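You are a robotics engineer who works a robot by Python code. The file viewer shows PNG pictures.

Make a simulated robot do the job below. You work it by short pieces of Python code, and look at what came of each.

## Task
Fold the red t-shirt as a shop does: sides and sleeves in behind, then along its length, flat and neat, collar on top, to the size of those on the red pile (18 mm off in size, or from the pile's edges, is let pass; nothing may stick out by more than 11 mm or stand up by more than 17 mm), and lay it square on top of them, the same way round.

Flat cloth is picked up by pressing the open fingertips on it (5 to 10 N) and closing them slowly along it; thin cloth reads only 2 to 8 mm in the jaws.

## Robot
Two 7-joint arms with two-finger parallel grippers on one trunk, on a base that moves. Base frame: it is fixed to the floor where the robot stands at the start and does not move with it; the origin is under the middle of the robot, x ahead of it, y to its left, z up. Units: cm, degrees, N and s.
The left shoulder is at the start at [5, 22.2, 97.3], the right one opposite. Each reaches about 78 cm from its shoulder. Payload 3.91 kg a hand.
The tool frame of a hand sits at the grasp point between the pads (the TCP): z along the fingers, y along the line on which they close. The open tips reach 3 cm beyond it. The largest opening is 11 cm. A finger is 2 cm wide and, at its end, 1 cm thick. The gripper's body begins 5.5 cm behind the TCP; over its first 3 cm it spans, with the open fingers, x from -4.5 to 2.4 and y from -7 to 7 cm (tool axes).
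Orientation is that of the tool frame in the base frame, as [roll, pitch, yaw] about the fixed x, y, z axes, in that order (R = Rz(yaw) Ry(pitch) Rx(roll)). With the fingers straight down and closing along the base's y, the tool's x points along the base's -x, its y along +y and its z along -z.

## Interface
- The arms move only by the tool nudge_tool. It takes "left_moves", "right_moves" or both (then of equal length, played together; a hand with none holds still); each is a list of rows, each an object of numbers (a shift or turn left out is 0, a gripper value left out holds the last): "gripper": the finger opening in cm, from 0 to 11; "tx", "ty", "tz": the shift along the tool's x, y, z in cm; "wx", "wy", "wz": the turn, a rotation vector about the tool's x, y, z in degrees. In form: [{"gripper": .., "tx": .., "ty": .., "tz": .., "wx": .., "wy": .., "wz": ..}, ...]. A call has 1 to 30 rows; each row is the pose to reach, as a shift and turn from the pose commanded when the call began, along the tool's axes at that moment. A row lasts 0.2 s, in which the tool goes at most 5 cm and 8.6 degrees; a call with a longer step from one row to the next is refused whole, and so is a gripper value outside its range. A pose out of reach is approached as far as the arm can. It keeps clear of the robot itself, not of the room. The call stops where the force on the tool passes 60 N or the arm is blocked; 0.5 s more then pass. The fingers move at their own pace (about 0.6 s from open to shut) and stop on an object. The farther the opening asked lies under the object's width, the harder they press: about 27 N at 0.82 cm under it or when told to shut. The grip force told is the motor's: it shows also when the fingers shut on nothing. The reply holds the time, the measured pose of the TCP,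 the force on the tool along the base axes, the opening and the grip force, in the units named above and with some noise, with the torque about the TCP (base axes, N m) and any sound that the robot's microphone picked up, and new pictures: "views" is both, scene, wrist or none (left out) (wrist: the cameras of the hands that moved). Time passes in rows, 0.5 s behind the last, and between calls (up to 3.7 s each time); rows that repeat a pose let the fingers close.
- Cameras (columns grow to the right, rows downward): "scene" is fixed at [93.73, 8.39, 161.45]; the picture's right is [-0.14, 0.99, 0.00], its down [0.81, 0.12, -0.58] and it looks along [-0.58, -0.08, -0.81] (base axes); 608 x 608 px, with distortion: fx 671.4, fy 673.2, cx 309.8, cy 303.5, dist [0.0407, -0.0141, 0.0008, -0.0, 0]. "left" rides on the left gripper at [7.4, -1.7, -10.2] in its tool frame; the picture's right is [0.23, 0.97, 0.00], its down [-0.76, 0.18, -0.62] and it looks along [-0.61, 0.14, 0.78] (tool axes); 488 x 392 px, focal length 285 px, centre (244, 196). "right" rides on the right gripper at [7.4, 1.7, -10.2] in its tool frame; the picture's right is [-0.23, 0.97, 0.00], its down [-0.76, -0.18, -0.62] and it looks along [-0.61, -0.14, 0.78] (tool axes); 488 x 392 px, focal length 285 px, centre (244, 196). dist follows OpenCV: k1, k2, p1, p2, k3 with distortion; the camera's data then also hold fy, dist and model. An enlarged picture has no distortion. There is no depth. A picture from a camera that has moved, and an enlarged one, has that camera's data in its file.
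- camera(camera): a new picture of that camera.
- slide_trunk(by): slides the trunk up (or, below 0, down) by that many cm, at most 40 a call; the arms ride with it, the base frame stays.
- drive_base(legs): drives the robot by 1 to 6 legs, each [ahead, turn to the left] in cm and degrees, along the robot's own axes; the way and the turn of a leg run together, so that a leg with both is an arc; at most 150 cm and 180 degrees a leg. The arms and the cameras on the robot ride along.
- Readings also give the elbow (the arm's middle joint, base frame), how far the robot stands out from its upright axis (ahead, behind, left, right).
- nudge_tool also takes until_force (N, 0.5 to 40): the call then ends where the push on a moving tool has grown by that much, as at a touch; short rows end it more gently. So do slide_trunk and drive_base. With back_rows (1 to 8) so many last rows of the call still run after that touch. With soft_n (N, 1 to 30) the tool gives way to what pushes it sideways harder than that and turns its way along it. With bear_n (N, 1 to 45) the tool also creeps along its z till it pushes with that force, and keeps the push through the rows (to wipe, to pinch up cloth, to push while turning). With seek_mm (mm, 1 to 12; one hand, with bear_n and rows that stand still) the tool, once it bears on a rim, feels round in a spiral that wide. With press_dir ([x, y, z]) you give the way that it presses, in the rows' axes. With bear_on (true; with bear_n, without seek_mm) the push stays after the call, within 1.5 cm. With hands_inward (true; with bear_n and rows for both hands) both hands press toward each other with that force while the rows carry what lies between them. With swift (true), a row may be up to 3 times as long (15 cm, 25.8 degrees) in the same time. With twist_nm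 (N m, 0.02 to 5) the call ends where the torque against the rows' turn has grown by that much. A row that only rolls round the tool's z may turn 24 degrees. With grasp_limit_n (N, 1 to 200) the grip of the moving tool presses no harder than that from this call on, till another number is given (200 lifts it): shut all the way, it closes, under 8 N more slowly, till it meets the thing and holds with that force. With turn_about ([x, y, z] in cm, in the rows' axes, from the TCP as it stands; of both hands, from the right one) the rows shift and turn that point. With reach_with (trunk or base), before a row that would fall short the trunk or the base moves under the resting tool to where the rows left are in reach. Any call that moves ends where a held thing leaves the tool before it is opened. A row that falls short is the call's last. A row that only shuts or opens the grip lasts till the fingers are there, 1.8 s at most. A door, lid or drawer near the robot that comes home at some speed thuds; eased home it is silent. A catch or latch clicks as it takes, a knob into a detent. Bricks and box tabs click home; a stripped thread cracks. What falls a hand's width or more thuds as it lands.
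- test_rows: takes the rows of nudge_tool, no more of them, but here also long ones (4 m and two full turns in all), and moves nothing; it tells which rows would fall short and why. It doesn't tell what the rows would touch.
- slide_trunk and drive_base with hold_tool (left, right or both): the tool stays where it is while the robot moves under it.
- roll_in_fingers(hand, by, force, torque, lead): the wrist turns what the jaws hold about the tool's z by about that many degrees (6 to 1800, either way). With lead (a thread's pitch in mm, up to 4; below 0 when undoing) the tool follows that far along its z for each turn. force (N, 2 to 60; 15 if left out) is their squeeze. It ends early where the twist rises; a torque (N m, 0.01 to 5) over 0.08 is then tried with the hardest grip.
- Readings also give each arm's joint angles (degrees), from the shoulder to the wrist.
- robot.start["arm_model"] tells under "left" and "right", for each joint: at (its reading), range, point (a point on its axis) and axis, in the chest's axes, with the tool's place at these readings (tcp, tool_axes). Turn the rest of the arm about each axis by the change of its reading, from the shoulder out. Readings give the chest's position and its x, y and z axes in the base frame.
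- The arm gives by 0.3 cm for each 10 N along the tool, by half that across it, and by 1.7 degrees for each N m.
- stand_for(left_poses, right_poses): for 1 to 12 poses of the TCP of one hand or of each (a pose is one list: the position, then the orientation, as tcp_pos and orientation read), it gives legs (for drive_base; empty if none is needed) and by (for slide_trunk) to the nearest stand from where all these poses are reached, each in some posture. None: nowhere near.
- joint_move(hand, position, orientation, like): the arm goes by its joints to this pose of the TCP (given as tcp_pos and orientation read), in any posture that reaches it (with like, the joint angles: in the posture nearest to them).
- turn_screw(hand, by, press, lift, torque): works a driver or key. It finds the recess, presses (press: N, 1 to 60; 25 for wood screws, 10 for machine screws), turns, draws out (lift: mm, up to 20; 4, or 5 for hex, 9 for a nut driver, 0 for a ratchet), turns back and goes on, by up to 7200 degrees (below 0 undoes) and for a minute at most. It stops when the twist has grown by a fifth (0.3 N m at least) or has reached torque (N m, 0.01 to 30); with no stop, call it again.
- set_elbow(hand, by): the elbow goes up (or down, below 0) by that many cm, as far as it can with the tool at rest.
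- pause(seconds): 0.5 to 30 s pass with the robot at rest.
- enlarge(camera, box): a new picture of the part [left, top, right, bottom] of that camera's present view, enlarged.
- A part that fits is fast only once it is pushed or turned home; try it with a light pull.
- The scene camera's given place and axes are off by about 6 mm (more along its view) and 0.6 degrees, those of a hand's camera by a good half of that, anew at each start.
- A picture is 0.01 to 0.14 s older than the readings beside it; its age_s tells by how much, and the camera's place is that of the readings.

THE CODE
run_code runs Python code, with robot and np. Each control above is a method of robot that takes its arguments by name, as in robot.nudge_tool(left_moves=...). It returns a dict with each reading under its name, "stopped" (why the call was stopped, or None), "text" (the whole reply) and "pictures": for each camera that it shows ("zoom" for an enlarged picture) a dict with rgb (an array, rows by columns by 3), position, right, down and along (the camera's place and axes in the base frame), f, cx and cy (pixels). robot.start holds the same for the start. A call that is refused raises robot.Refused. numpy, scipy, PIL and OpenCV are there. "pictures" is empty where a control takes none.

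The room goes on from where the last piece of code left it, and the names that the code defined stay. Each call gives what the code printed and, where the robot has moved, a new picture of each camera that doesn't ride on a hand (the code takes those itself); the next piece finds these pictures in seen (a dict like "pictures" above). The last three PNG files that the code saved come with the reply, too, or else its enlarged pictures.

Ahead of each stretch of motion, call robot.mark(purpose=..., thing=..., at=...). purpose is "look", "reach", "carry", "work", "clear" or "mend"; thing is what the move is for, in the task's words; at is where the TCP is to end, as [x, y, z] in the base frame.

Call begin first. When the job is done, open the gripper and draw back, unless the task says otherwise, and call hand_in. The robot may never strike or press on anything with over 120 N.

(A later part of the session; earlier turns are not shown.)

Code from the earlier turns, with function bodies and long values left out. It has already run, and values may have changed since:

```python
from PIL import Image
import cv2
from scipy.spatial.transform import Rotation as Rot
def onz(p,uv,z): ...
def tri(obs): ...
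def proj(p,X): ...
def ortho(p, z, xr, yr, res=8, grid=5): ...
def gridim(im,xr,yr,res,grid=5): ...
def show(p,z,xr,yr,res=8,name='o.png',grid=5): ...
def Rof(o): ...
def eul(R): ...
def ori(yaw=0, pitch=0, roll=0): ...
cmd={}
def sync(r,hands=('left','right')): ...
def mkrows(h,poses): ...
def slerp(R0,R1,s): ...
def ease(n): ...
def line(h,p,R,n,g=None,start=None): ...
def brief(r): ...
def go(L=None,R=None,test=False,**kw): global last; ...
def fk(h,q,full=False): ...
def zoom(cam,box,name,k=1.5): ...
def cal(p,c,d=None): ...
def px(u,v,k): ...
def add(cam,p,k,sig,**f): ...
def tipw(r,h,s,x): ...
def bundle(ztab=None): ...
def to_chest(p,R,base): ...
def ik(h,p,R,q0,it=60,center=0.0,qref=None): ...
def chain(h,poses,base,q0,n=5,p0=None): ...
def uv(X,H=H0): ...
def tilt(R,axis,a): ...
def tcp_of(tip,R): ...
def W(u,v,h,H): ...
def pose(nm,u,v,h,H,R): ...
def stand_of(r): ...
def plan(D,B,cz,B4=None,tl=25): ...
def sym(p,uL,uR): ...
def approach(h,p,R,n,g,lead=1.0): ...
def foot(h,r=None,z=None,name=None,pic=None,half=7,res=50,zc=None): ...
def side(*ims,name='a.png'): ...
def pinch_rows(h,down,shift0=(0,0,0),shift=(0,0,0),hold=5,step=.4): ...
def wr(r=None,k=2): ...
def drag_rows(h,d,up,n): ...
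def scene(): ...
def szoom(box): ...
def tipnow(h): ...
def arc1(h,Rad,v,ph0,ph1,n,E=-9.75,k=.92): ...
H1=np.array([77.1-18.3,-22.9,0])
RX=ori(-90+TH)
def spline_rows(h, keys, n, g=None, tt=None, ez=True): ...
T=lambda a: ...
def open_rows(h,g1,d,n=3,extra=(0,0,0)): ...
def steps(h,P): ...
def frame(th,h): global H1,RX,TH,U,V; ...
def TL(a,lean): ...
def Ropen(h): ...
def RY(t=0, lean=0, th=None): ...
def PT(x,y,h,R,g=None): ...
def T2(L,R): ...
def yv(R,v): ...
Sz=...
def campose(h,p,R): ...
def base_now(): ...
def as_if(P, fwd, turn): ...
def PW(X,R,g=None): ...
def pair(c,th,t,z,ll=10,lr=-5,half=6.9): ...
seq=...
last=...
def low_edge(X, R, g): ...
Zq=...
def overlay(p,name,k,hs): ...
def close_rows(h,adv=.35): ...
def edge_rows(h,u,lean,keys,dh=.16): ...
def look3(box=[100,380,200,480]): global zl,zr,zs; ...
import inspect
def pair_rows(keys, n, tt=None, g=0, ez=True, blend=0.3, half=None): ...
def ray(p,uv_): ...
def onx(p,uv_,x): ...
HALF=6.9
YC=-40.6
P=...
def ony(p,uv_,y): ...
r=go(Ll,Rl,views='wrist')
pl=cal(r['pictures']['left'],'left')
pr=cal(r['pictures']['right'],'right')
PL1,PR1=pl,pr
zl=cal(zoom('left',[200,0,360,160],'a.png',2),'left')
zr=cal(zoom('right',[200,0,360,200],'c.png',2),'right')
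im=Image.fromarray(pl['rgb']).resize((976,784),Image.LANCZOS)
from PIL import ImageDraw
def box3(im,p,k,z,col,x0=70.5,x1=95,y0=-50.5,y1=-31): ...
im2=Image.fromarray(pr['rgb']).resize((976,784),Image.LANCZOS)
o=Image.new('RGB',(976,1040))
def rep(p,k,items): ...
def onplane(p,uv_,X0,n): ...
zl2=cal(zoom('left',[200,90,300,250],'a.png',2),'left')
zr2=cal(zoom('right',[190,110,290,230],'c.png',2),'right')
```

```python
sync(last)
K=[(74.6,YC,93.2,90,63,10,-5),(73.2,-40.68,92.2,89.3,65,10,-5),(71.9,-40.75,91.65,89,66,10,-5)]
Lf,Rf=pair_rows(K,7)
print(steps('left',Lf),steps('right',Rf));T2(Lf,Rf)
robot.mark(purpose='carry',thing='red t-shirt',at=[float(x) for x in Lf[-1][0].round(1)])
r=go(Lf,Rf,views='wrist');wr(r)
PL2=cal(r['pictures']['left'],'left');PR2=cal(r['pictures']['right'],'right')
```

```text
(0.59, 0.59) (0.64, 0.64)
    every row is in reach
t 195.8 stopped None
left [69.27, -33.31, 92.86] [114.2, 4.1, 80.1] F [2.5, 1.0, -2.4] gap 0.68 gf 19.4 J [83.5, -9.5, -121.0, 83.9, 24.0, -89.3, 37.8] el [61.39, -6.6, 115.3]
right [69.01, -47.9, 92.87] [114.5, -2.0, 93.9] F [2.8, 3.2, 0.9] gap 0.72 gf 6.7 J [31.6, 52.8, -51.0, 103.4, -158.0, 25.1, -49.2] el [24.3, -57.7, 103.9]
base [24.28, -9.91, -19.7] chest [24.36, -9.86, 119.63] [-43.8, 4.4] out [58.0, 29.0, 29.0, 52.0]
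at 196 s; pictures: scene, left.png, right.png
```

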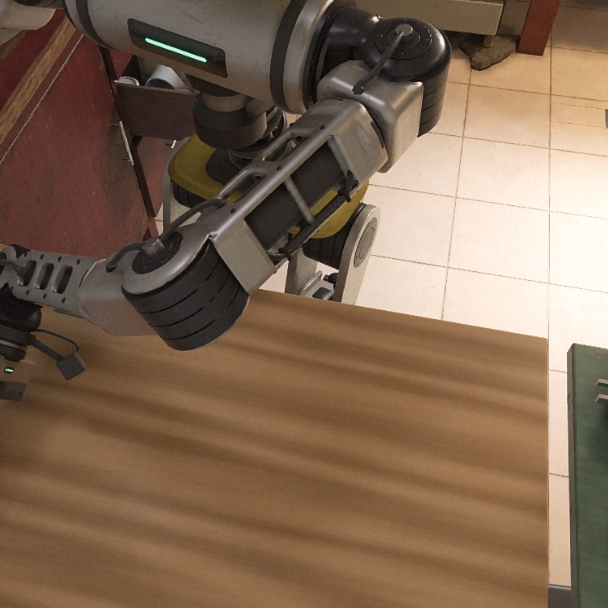

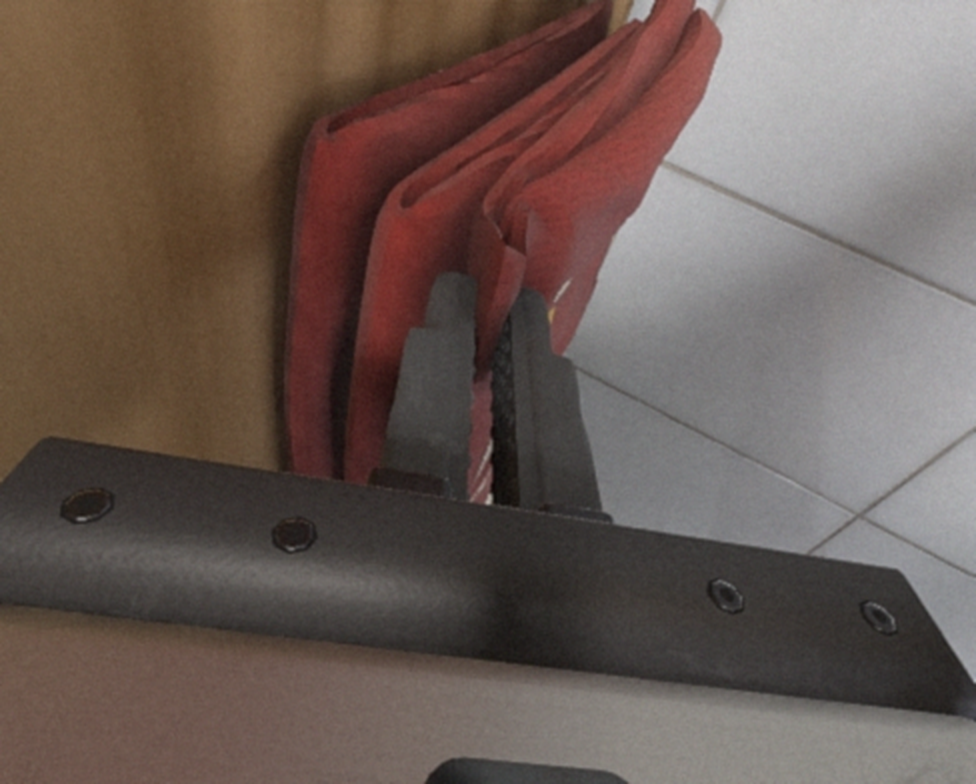

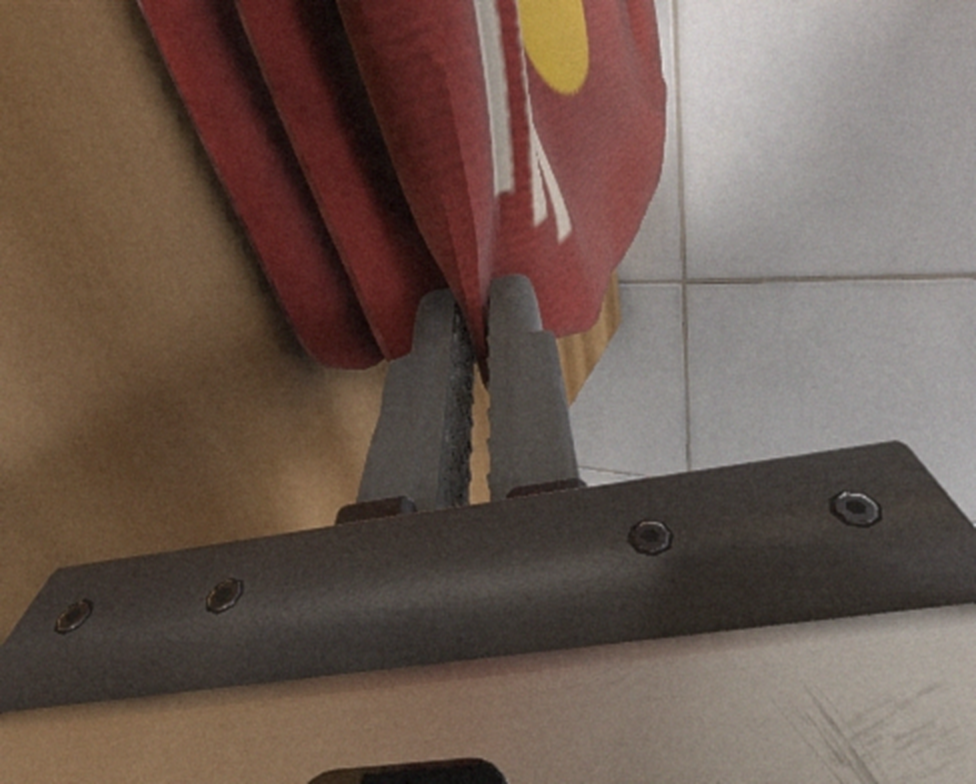

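```python
zl=cal(zoom('left',[260,0,380,96],'a.png',2),'left')
rep(PL2,2,[('upper pile shoulder',(636,20),(88.3,88.8,89.3)),('hem top',(657,0),(89.3,89.8,90.3)),('hem top2',(695,0),(90.3,90.8,91.3)),('shoulder',(702,10),(90.5,91,91.5))])
print(tri([(PL1,px(586*0+ (200+587/2*160/392*1)*0+ 0,0,2)),(PL2,px(636,20,2))]) if 0 else '')
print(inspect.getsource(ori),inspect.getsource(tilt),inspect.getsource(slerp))
def RF(t,yaw=0,roll=0):
    # camera on top/far side, jaws across the pile; t>0: fingers point ahead
    R=Rot.from_matrix(np.array([[1,0,0],[0,-1,0],[0,0,-1]]))
    return Rot.from_euler('z',yaw,degrees=True)*Rot.from_euler('y',-t,degrees=True)*Rot.from_euler('x',roll,degrees=True)*R
print(RF(52).as_matrix().round(2),cmd['left'][1].as_matrix().round(2))
sync(last)
def release_rows(h,g1=3.0,back=3.2):
    P=open_rows(h,g1,Ropen(h),3)
    p,R,g=P[-1]
    for s in (.25,.6,1): P.append((p+np.array([-back*s,0,0.1*s]),R,g))
    return P
def from_pose(h,pose,fn):
    old=cmd[h];cmd[h]=(pose[0],pose[1])
    try: return fn()
    finally: cmd[h]=old
out={}
for h,yy in (('left',-28.5),('right',-52.5)):
    A=release_rows(h);R0=A[-1][1];t0=A[-1][0]+R0.apply([0,0,3]);R1=RF(52)
    B=from_pose(h,A[-1],lambda:spline_rows(h,[([67.3,t0[1]+(yy-t0[1])*.55,97.5],slerp(R0,R1,.15)),([68.5,yy,103],slerp(R0,R1,.6)),([70.8,yy,107],R1)],17,g=3.0,tt=[.28,.65,1]))
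    out[h]=A+B;print(h,steps(h,out[h]))
T2(out['left'],out['right'])
```

```text
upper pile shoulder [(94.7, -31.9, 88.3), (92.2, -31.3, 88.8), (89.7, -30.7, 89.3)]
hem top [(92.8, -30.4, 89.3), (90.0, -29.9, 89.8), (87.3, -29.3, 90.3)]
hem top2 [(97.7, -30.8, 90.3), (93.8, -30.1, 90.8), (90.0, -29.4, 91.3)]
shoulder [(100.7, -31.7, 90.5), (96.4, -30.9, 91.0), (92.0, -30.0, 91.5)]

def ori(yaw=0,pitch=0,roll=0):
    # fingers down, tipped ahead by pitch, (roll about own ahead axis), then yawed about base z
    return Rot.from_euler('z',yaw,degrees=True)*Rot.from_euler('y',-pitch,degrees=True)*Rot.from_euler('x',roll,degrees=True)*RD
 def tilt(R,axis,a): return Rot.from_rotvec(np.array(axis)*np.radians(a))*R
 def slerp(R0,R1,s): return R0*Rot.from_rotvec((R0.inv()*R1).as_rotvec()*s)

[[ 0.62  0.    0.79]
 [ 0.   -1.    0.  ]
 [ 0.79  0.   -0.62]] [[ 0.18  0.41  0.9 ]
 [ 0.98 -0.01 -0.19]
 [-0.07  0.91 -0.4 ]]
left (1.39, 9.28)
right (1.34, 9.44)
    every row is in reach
at 196 s; pictures: scene, a.png
```

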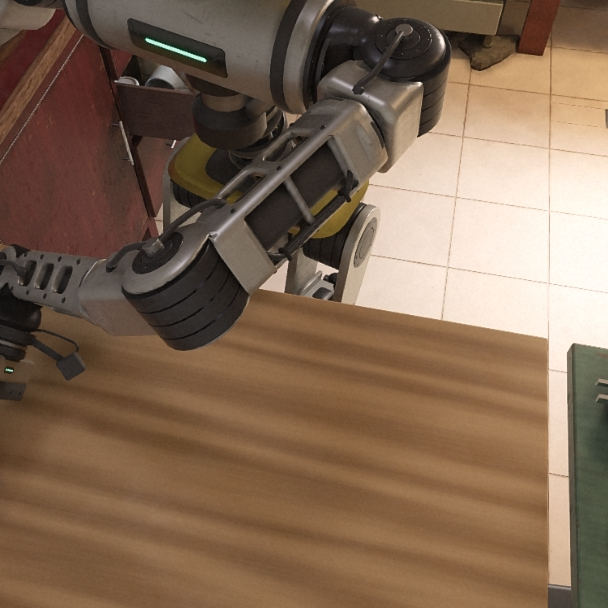

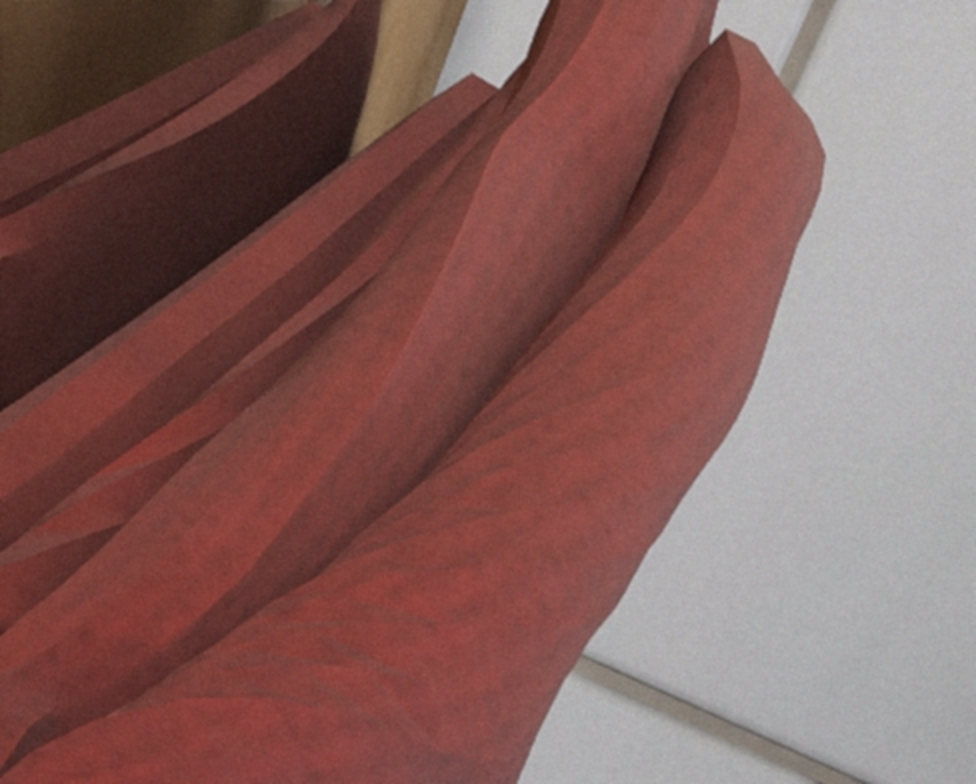

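```python
out={}
for h,yy in (('left',-28.5),('right',-52.5)):
    A=release_rows(h);R0=A[-1][1];t0=A[-1][0]+R0.apply([0,0,3]);R1=RF(52)
    B=from_pose(h,A[-1],lambda:spline_rows(h,[([67.3,t0[1]+(yy-t0[1])*.55,97.5],slerp(R0,R1,.17)),([68.5,yy,103],slerp(R0,R1,.6)),([70.8,yy,107],R1)],18,g=3.0,tt=[.26,.62,1]))
    out[h]=A+B;print(h,steps(h,out[h]))
if max(steps(h,out[h])[1] for h in out)<8.55:
    robot.mark(purpose='clear',thing='red t-shirt',at=[float(x) for x in out['left'][-1][0].round(1)])
    r=go(out['left'],out['right'],views='wrist');wr(r)
    PL3=cal(r['pictures']['left'],'left');PR3=cal(r['pictures']['right'],'right')
```

```text
left (1.35, 8.38)
right (1.31, 8.52)
t 201.3 stopped None
left [68.42, -28.52, 108.82] [179.7, -52.2, 0.1] F [0.1, 3.1, -2.1] gap 2.97 gf 0.0 J [116.6, -3.2, -113.0, 98.2, 67.4, -88.4, -58.0] el [60.6, -3.0, 132.2]
right [68.37, -52.56, 108.82] [-180.0, -52.3, 0.0] F [-0.8, 1.5, -0.4] gap 3.02 gf 0.0 J [41.0, 42.9, -19.6, 108.1, -130.1, 75.4, 11.5] el [29.9, -56.5, 104.1]
base [24.28, -9.91, -19.7] chest [24.36, -9.86, 119.59] [-43.8, 4.4] out [60.0, 29.0, 29.0, 49.0]
at 201 s; pictures: scene, left.png, right.png
```

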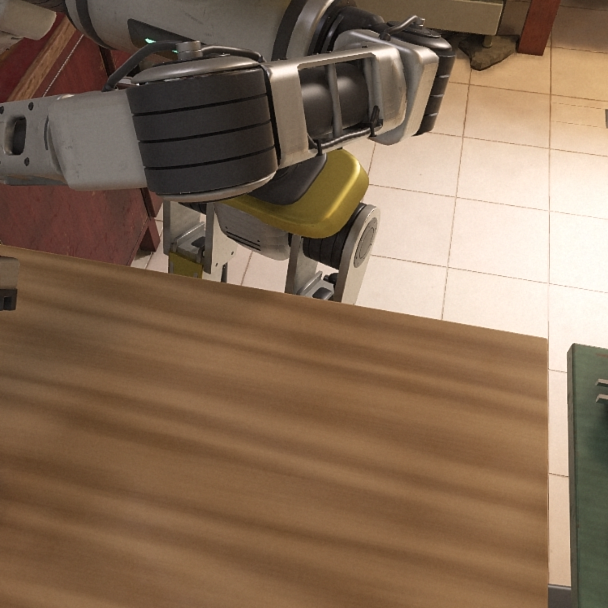

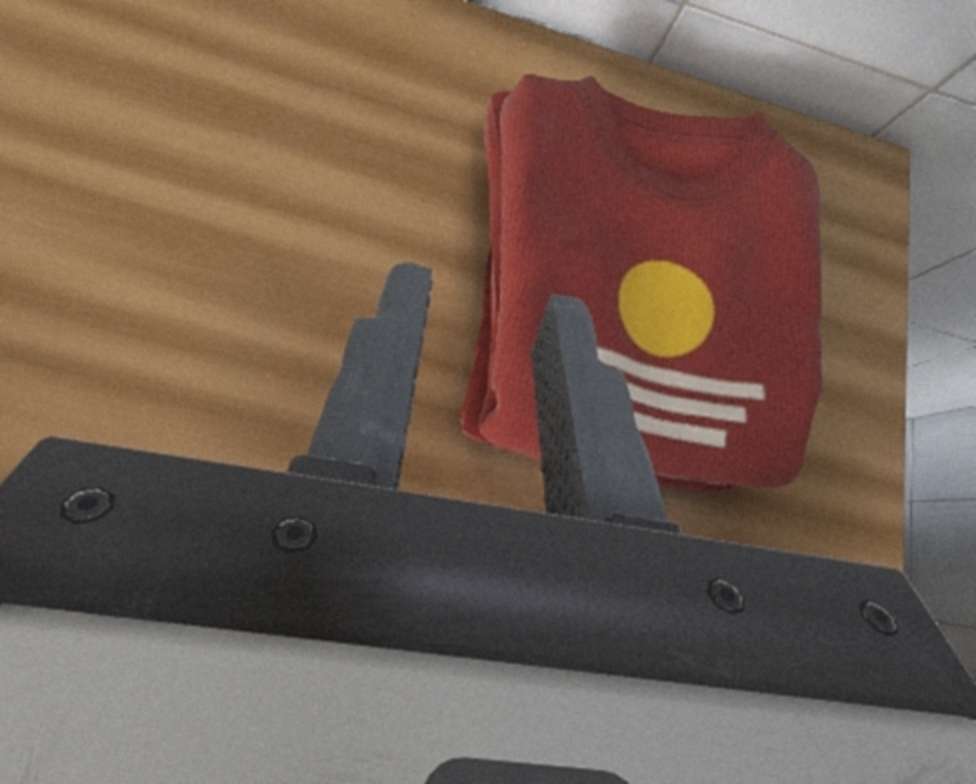

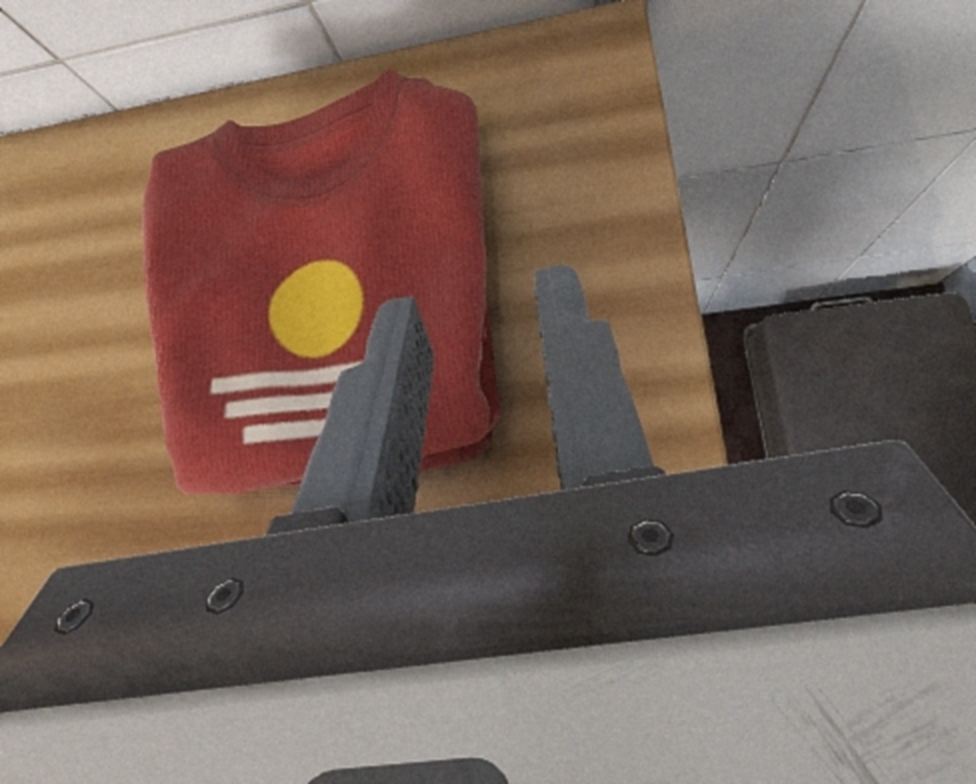

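```python
ZL=cal(zoom('left',[190,25,470,250],'a.png',2),'left');ZR=cal(zoom('right',[20,25,300,250],'c.png',2),'right')
print(ZL['position'],ZR['position'],ZL['f'])
A=ortho(ZL,91.5,(66,100),(-56,-25),14);B=ortho(ZR,91.5,(66,100),(-56,-25),14)
a=gridim(A,(66,100),(-56,-25),14,5);b=gridim(B,(66,100),(-56,-25),14,5)
o=Image.new('RGB',(a.size[0]*2,a.size[1])); o.paste(a,(0,0)); o.paste(b,(a.size[0],0)); o.save('b.png')
```

```text
[ 64.98770353 -26.87476587 121.2199322 ] [ 65.06093718 -54.59504151 121.06266332] 496.9
at 201 s; pictures: a.png, c.png, b.png
```

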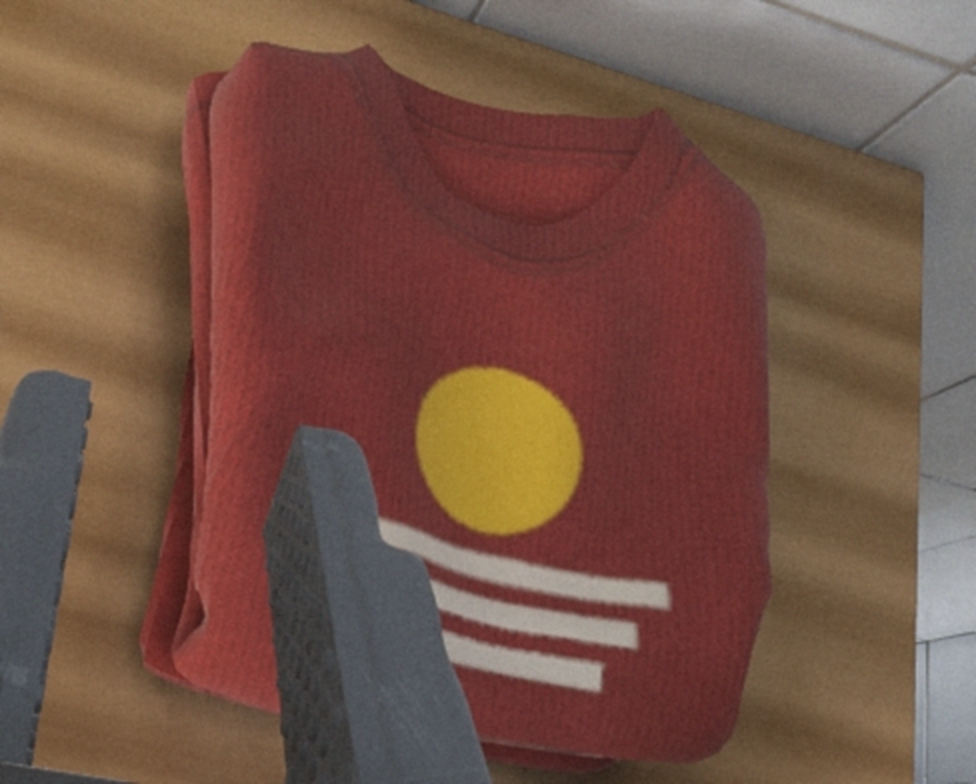

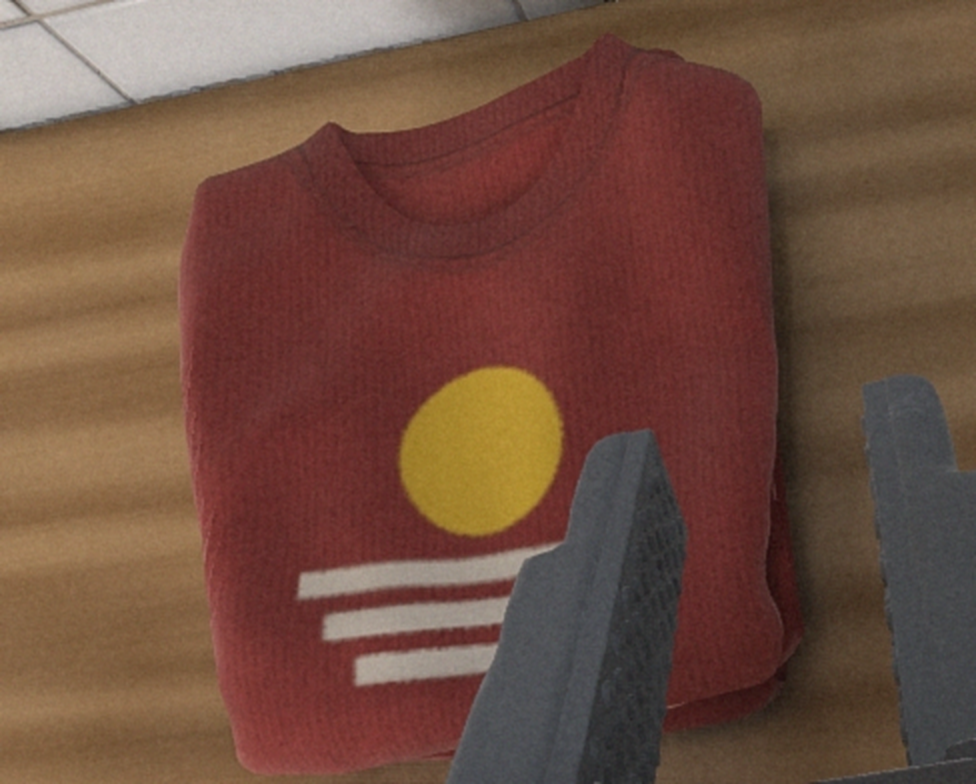

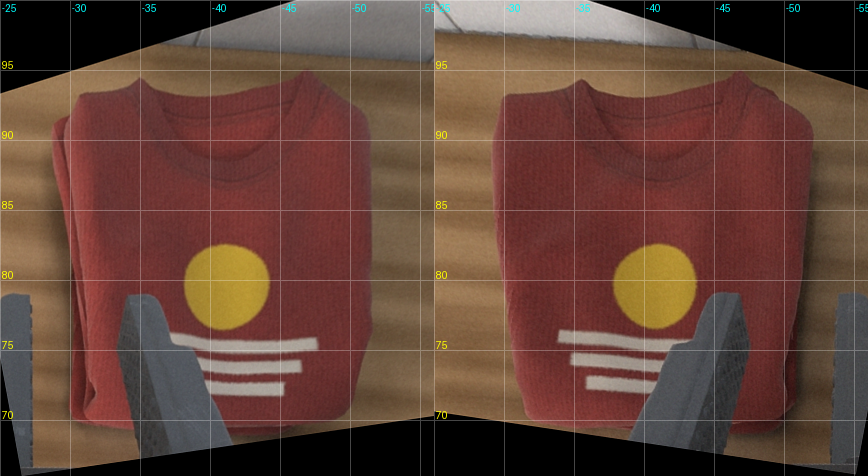

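```python
for nm,a,b in [('neck L',(369,44),(331,122)),('neck R',(661,108),(610,34)),('shoulder L',(253,42),(198,185)),('circle top',(495,366),(497,366)),('circle bot',(500,535),(475,536)),('band in L',(402,96),(355,162)),('band in R',(634,165),(578,93))]:
    print(nm,tri([(ZL,px(*a,2)),(ZR,px(*b,2))]))
def tiles(cam,x0,y0,nx,ny,w=90,h=72,step=(80,64)):
    T=[]
    for i in range(nx):
        for j in range(ny):
            b=[x0+i*step[0],y0+j*step[1]];T.append(cal(robot.enlarge(camera=cam,box=[b[0],b[1],b[0]+w,b[1]+h])['pictures']['zoom'],cam))
    return T
def mosaic(T,z,xr,yr,res):
    xs=np.arange(xr[1],xr[0],-1/res);ys=np.arange(yr[1],yr[0],-1/res);X,Y=np.meshgrid(xs,ys,indexing='ij')
    P=np.stack([X,Y,z+0*X],-1);acc=np.zeros(X.shape+(3,));w=np.zeros(X.shape)
    for p in T:
        q,d=proj(p,P);H,Wd=p['rgb'].shape[:2]
        m=np.clip(np.minimum(np.minimum(q[...,0],Wd-1-q[...,0]),np.minimum(q[...,1],H-1-q[...,1]))/25,0,1)*(d>0)
        acc+=m[...,None]*cv2.remap(p['rgb'],q[...,0].astype(np.float32),q[...,1].astype(np.float32),cv2.INTER_LINEAR);w+=m
    return (acc/np.maximum(w,1e-6)[...,None]).astype(np.float32)
TL=tiles('left',205,30,3,4,step=(66,50));TR=tiles('right',60,28,3,4,step=(56,50))
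XR,YR=(67,98),(-55,-26)
A=mosaic(TL,92,XR,YR,30);B=mosaic(TR,92,XR,YR,30)
gridim(np.clip(A*1.3,0,255).astype(np.uint8),XR,YR,30,5).save('a.png');gridim(np.clip(B*1.3,0,255).astype(np.uint8),XR,YR,30,5).save('c.png')
```

```text
neck L (array([ 95.07, -35.18,  90.85]), [0.06, 0.06])
neck R (array([ 95.1 , -46.94,  91.43]), [0.07, 0.07])
shoulder L (array([ 92.35, -30.59,  92.38]), [0.07, 0.07])
circle top (array([ 83.11, -41.2 ,  90.63]), [0.03, 0.03])
circle bot (array([ 76.11, -40.88,  92.55]), [0.03, 0.03])
band in L (array([ 92.51, -36.46,  91.44]), [0.13, 0.13])
band in R (array([ 92.11, -45.67,  91.91]), [0.18, 0.18])
at 201 s; pictures: a.png, c.png
```

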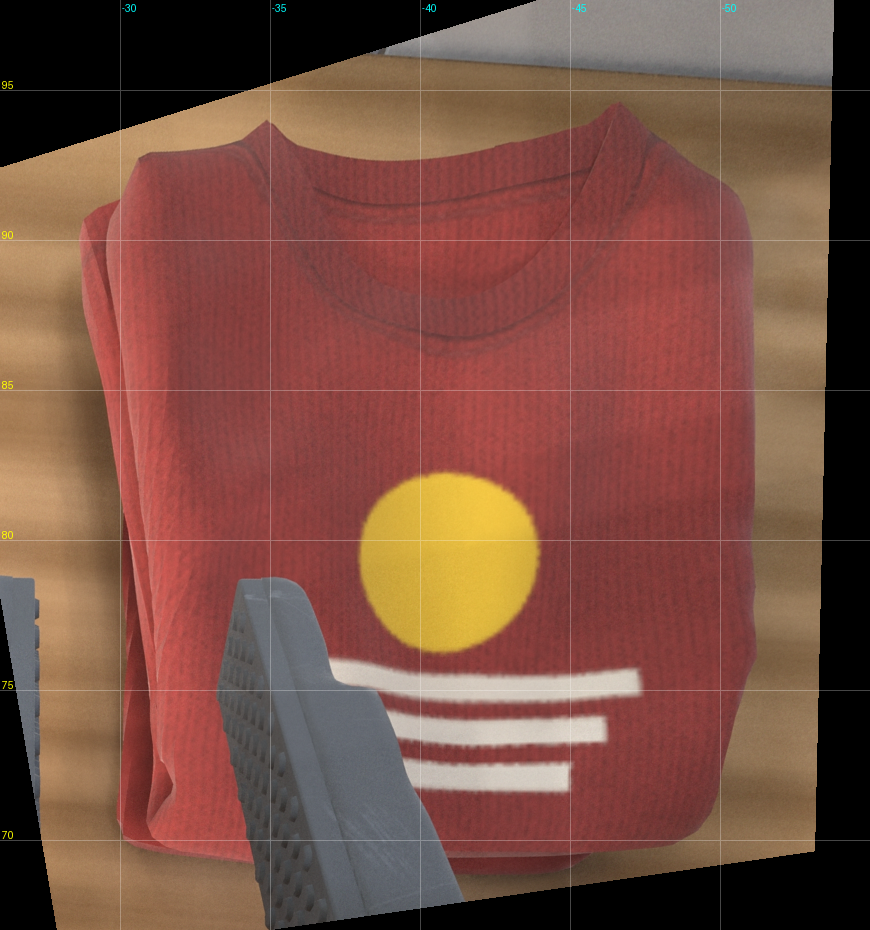

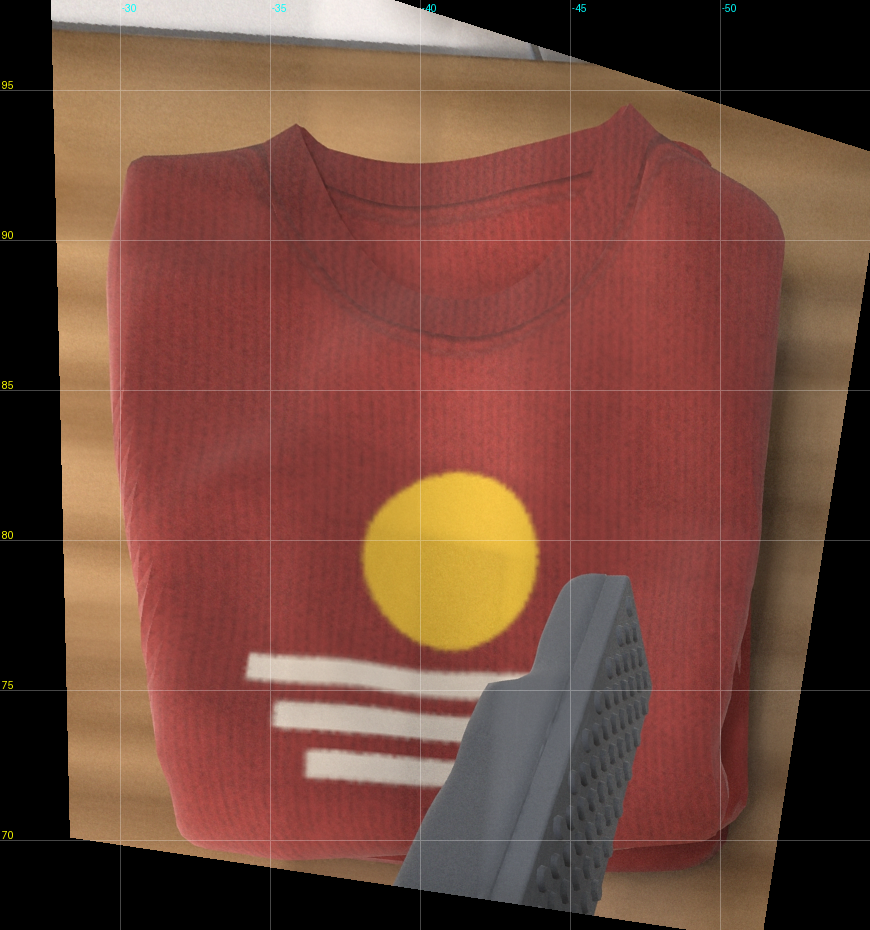

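```python
from scipy.ndimage import gaussian_filter as gf, uniform_filter as uf
def hp(I,s1=.9,s2=4):
    g=np.log(I.sum(-1)+10);a=gf(g,s1)-gf(g,s2);return a/np.sqrt(gf(a*a,10)+1e-6)
def sweep(TA,TB,XR,YR,z0=92,res=30,zs=np.arange(88.5,95.6,.1),dxs=(0,),sig=14):
    A=mosaic(TA,z0,XR,YR,res);B=mosaic(TB,z0,XR,YR,res);a,b=hp(A).astype(np.float32),hp(B).astype(np.float32)
    xs=np.arange(XR[1],XR[0],-1/res);ys=np.arange(YR[1],YR[0],-1/res);X,Y=np.meshgrid(xs,ys,indexing='ij')
    def warp(I,c,z,dx=0):
        s=(c[2]-z0)/(c[2]-z);x=c[0]+(X-c[0])*s+dx;y=c[1]+(Y-c[1])*s
        return cv2.remap(I,((YR[1]-y)*res).astype(np.float32),((XR[1]-x)*res).astype(np.float32),cv2.INTER_LINEAR)
    ca,cb=np.array(TA[0]['position']),np.array(TB[0]['position']);C=[]
    for z in zs:
        wa=warp(a,ca,z);C.append(np.max([cv2.GaussianBlur(wa*warp(b,cb,z,dx),(0,0),sig) for dx in dxs],0)[::6,::6])
    return np.array(C),zs,X[::6,::6],Y[::6,::6]
C,zs_,Xg,Yg=sweep(TL,TR,XR,YR,dxs=(-.1,-.05,0,.05))
def agg(C,P=.06):
    S=np.zeros_like(C);n=C.shape[0];D=np.minimum(P*np.abs(np.arange(n)[:,None]-np.arange(n)[None]),1.2).astype(np.float32)
    for ax in (1,2):
        for rev in (0,1):
            M=np.moveaxis(-C,ax,0);M=M[::-1] if rev else M;L=np.zeros_like(M);L[0]=M[0]
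            for i in range(1,len(M)):
                m=(L[i-1][None]+D[:,:,None]).min(1);L[i]=M[i]+m-m.min(0)
            S+=np.moveaxis(L[::-1] if rev else L,0,ax)
    return S
def hmap(C,zs_,name='b.png',lo=89.5,hi=94):
    k=agg(C).argmin(0);Hh=zs_[k];cf=np.take_along_axis(C,k[None],0)[0]
    col=cv2.applyColorMap((np.clip((Hh-lo)/(hi-lo),0,1)*255).astype(np.uint8),cv2.COLORMAP_TURBO)[...,::-1].copy();col[cf<.2]=60
    gridim(cv2.resize(col,None,fx=6,fy=6,interpolation=cv2.INTER_NEAREST),XR,YR,30,5).save(name)
    print('  y:  '+' '.join('%5.1f'%y for y in np.arange(-31,-51.1,-1.5)))
    for x in np.arange(94,69.9,-1.5):
        i=int(round((XR[1]-x)*5));print('%5.1f '%x+' '.join(('%5.1f'%Hh[i,j] if cf[i,j]>.2 else '    .') for j in [int(round((YR[1]-y)*5)) for y in np.arange(-31,-51.1,-1.5)]))
    return Hh,cf
Hh,cf=hmap(C,zs_)
```

```text
y:  -31.0 -32.5 -34.0 -35.5 -37.0 -38.5 -40.0 -41.5 -43.0 -44.5 -46.0 -47.5 -49.0 -50.5
 94.0  90.8  91.0  91.2  91.0  91.0  90.7  90.7  90.7  90.9  91.3  91.6  88.6  89.0     .
 92.5  92.2  92.2     .     .  91.0  91.0  91.1  91.4  91.7  91.7  92.0  92.0     .  91.4
 91.0  92.7  89.0  92.1  88.8  91.5  91.0  91.2  91.4  91.6  91.7  91.9  90.1  89.3  90.4
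 89.5  88.8     .  92.3  88.8  91.5  91.4  91.1  91.2  91.2  91.6  91.7  90.5  92.3  90.8
 88.0     .  88.7     .  89.0  89.3  91.6     .  91.6  91.6  91.7  91.8  89.3  89.3  90.8
 86.5  93.5  89.7  90.0  92.0  92.0  92.0  91.9  91.8  91.8  91.9  91.8  91.8  88.8  91.6
 85.0  93.4  88.6     .  92.1  92.1     .  91.6  91.7  91.9  92.0  93.5  91.8  88.7  91.5
 83.5  93.4  88.6  88.9     .     .  91.7  91.5  91.6  91.9  92.1  89.3  91.7  89.1  92.3
 82.0  89.2  89.5  89.9  92.6     .  91.7  91.6  91.9  91.9  92.1  94.4  91.6  88.7  92.2
 80.5     .  93.5     .     .  92.2  91.8     .     .  92.0  92.0  94.3  91.6  88.9  92.2
 79.0     .  93.4  88.8  92.4  92.3  91.9     .     .     .  92.0  94.3  95.4  89.1  95.2
 77.5     .  93.2  90.5     .  92.4  91.8     .     .  92.0     .     .     .     .  95.3
 76.0  92.1  93.1     .     .  92.4  91.8  91.6  91.7  91.7     .     .     .  91.2     .
 74.5  92.0  93.1     .     .  94.1  92.5  91.8  93.0  94.6  94.7     .     .  91.2  92.6
 73.0  94.7     .  89.7  91.5     .     .  92.0  93.8  95.5     .     .     .     .  95.0
 71.5  94.7     .     .     .     .     .  92.9  94.1     .     .     .     .     .     .
 70.0  91.6  91.8     .     .     .     .     .     .     .     .     .     .     .     .
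at 201 s; pictures: b.png
```

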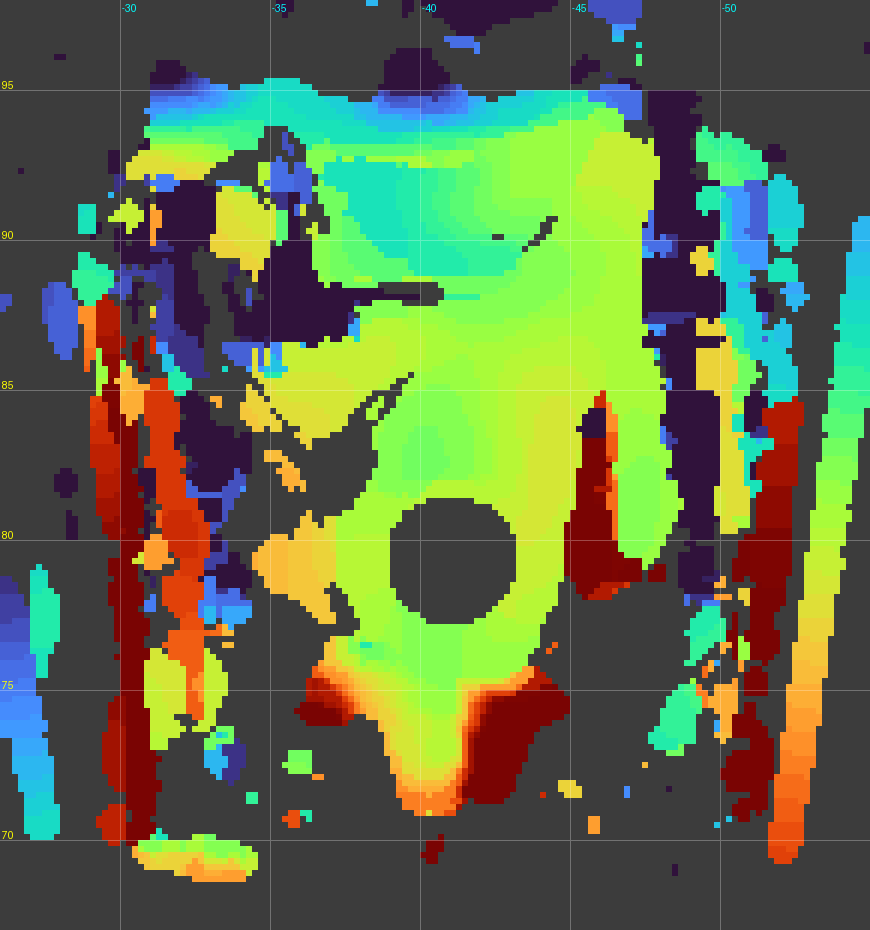

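```python
import datetime;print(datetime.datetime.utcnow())
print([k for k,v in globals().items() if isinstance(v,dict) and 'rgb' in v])
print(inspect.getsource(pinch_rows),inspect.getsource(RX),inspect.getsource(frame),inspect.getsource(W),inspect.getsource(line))
sync(last)
HALF=4.7;LL,LR=17,-9
tgt=pair((67.6,-40.6),90,64,91.9,LL,LR,HALF)
out={}
for i,h in enumerate(('left','right')):
    R0=cmd[h][1];R1=tgt[i][1];t1=tgt[i][0]+R1.apply([0,0,3]);t0=tipnow(h)
    out[h]=spline_rows(h,[([68,t0[1]+(t1[1]-t0[1])*.1,102.5],slerp(R0,R1,.45)),([66.8,t0[1]+(t1[1]-t0[1])*.55,96.5],slerp(R0,R1,.88)),(t1,R1)],19,g=3.8,tt=[.38,.74,1]);print(steps(h,out[h]))
T2(out['left'],out['right'])
seq=[pair(c,th,t,z,LL,LR,HALF) for c,z,th,t in [((71.8,-40.6),91.8,90,64),((76,-40.6),100,90,55),((80,-40.6),112,90,40),((76,-37),117,75,30),((67,-27),117,40,10),((60,-5),116,0,0),((59.5,2),111,-10.7,-5),((58.3,-3),101,-10.7,-25),((56.5,-12.5),88.5,-10.7,-46)]]
P=[(out['left'][i],out['right'][i]) for i in (5,10,14,18)]+seq
T2([p[0] for p in P],[p[1] for p in P])
```

```text
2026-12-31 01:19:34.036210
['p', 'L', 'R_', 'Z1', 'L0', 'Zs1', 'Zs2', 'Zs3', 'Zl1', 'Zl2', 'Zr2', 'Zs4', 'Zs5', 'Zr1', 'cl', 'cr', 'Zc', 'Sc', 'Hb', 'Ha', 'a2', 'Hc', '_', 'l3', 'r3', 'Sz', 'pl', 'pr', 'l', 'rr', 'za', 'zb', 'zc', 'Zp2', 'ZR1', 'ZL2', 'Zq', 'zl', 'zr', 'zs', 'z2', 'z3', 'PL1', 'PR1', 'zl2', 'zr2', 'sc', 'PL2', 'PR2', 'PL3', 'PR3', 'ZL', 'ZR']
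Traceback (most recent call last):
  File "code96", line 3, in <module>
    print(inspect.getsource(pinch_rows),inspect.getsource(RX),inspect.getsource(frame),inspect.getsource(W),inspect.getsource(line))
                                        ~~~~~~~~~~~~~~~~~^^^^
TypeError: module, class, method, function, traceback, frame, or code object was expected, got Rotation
at 201 s; pictures: none, as the robot has not moved
```

```python
sync(last)
HALF=4.7;LL,LR=17,-9
tgt=pair((67.6,-40.6),90,64,91.9,LL,LR,HALF)
out={}
for i,h in enumerate(('left','right')):
    R0=cmd[h][1];R1=tgt[i][1];t1=tgt[i][0]+R1.apply([0,0,3]);t0=tipnow(h)
    out[h]=spline_rows(h,[([68,t0[1]+(t1[1]-t0[1])*.1,102.5],slerp(R0,R1,.45)),([66.8,t0[1]+(t1[1]-t0[1])*.55,96.5],slerp(R0,R1,.88)),(t1,R1)],19,g=3.8,tt=[.38,.74,1]);print(steps(h,out[h]))
T2(out['left'],out['right'])
seq=[pair(c,th,t,z,LL,LR,HALF) for c,z,th,t in [((71.8,-40.6),91.8,90,64),((76,-40.6),100,90,55),((80,-40.6),112,90,40),((76,-37),117,75,30),((67,-27),117,40,10),((60,-5),116,0,0),((59.5,2),111,-10.7,-5),((58.3,-3),101,-10.7,-25),((56.5,-12.5),88.5,-10.7,-46)]]
P=[(out['left'][i],out['right'][i]) for i in (5,10,14,18)]+seq
T2([p[0] for p in P],[p[1] for p in P])
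```

```text
(1.42, 8.34)
(1.38, 8.51)
    every row is in reach
    right hand would fall short: row 11 (row 11: the arm would meet the robot's body; short by 1.2 cm and 1.0 degrees; another posture of the arm reaches the last pose; with reach_with the robot looks for a place from which the rows are in reach)
at 201 s; pictures: scene
```

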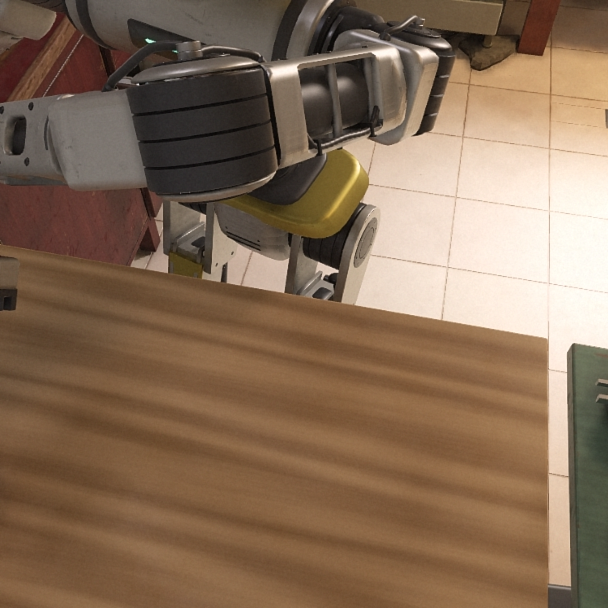

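```python
names=['Z1','Zs5','Sc','Hb','Hc','l3','r3','Sz','za','zb','zc','Zp2','ZR1','ZL2','Zq','z2']
o=Image.new('RGB',(1200,1200))
for i,n in enumerate(names):
    im=Image.fromarray(globals()[n]['rgb']);im.thumbnail((300,300));d=ImageDraw.Draw(im);d.text((4,4),n,fill='yellow');o.paste(im,(300*(i%4),300*(i//4)))
o.save('a.png')
```

```text
at 201 s; pictures: a.png
```

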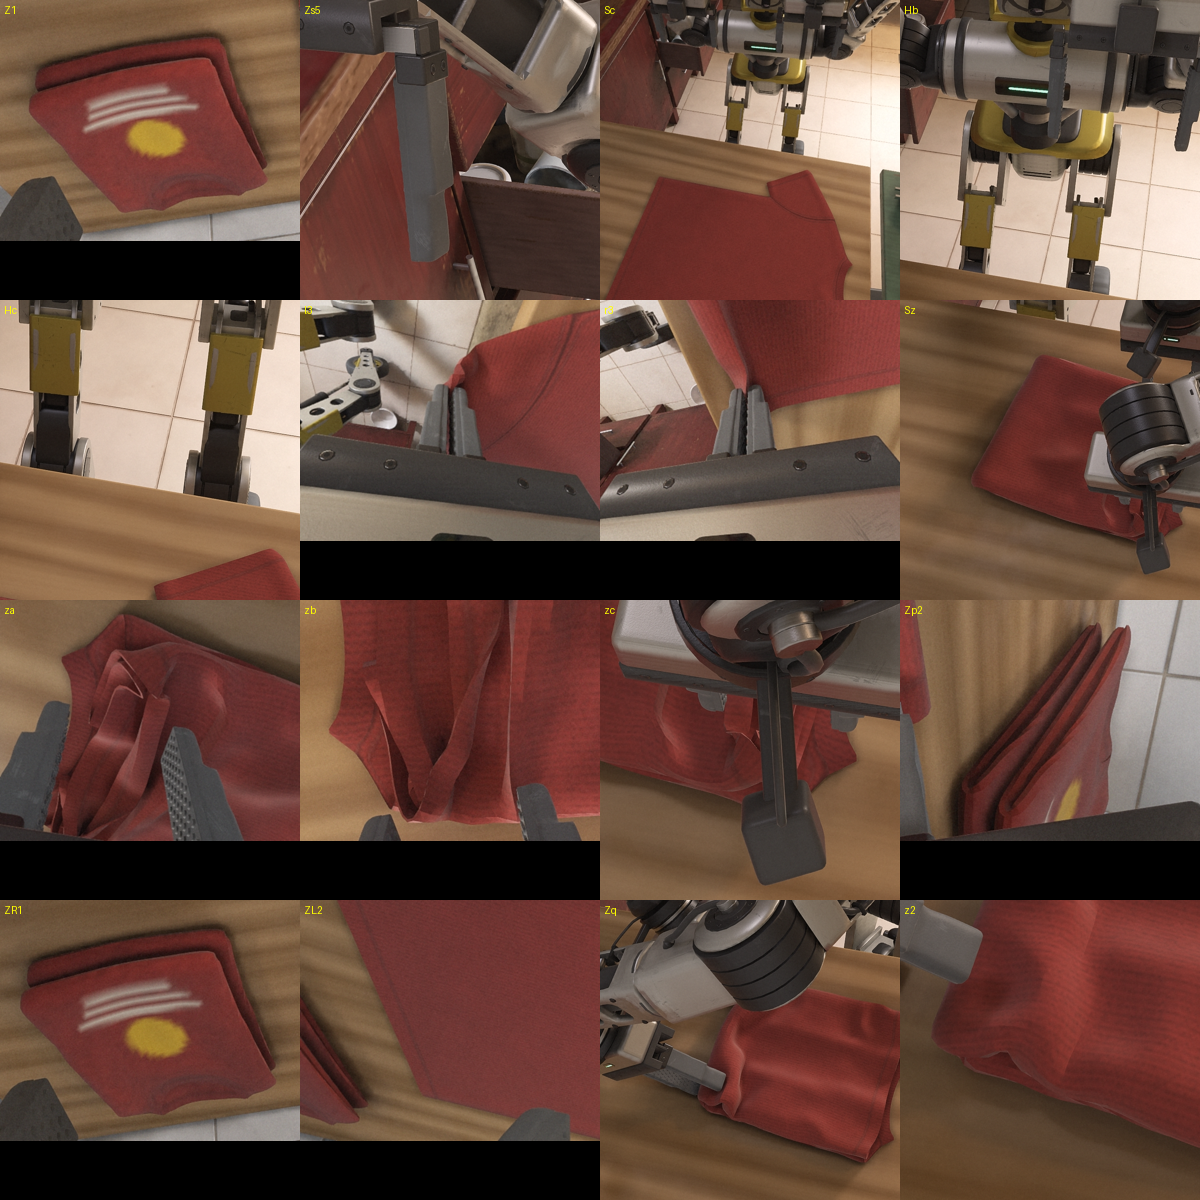

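```python
p0=cal(robot.start['pictures']['scene'],'scene')
show(p0,86.3,(38,106),(-40,36),12,'a.png',5)
show(Sz if 'right' in Sz else Sz,87.3,(40,72),(-25,20),20,'b.png',5)
show(Zq,87.3,(40,72),(-25,20),20,'c.png',5)
```

```text
at 201 s; pictures: a.png, b.png, c.png
```

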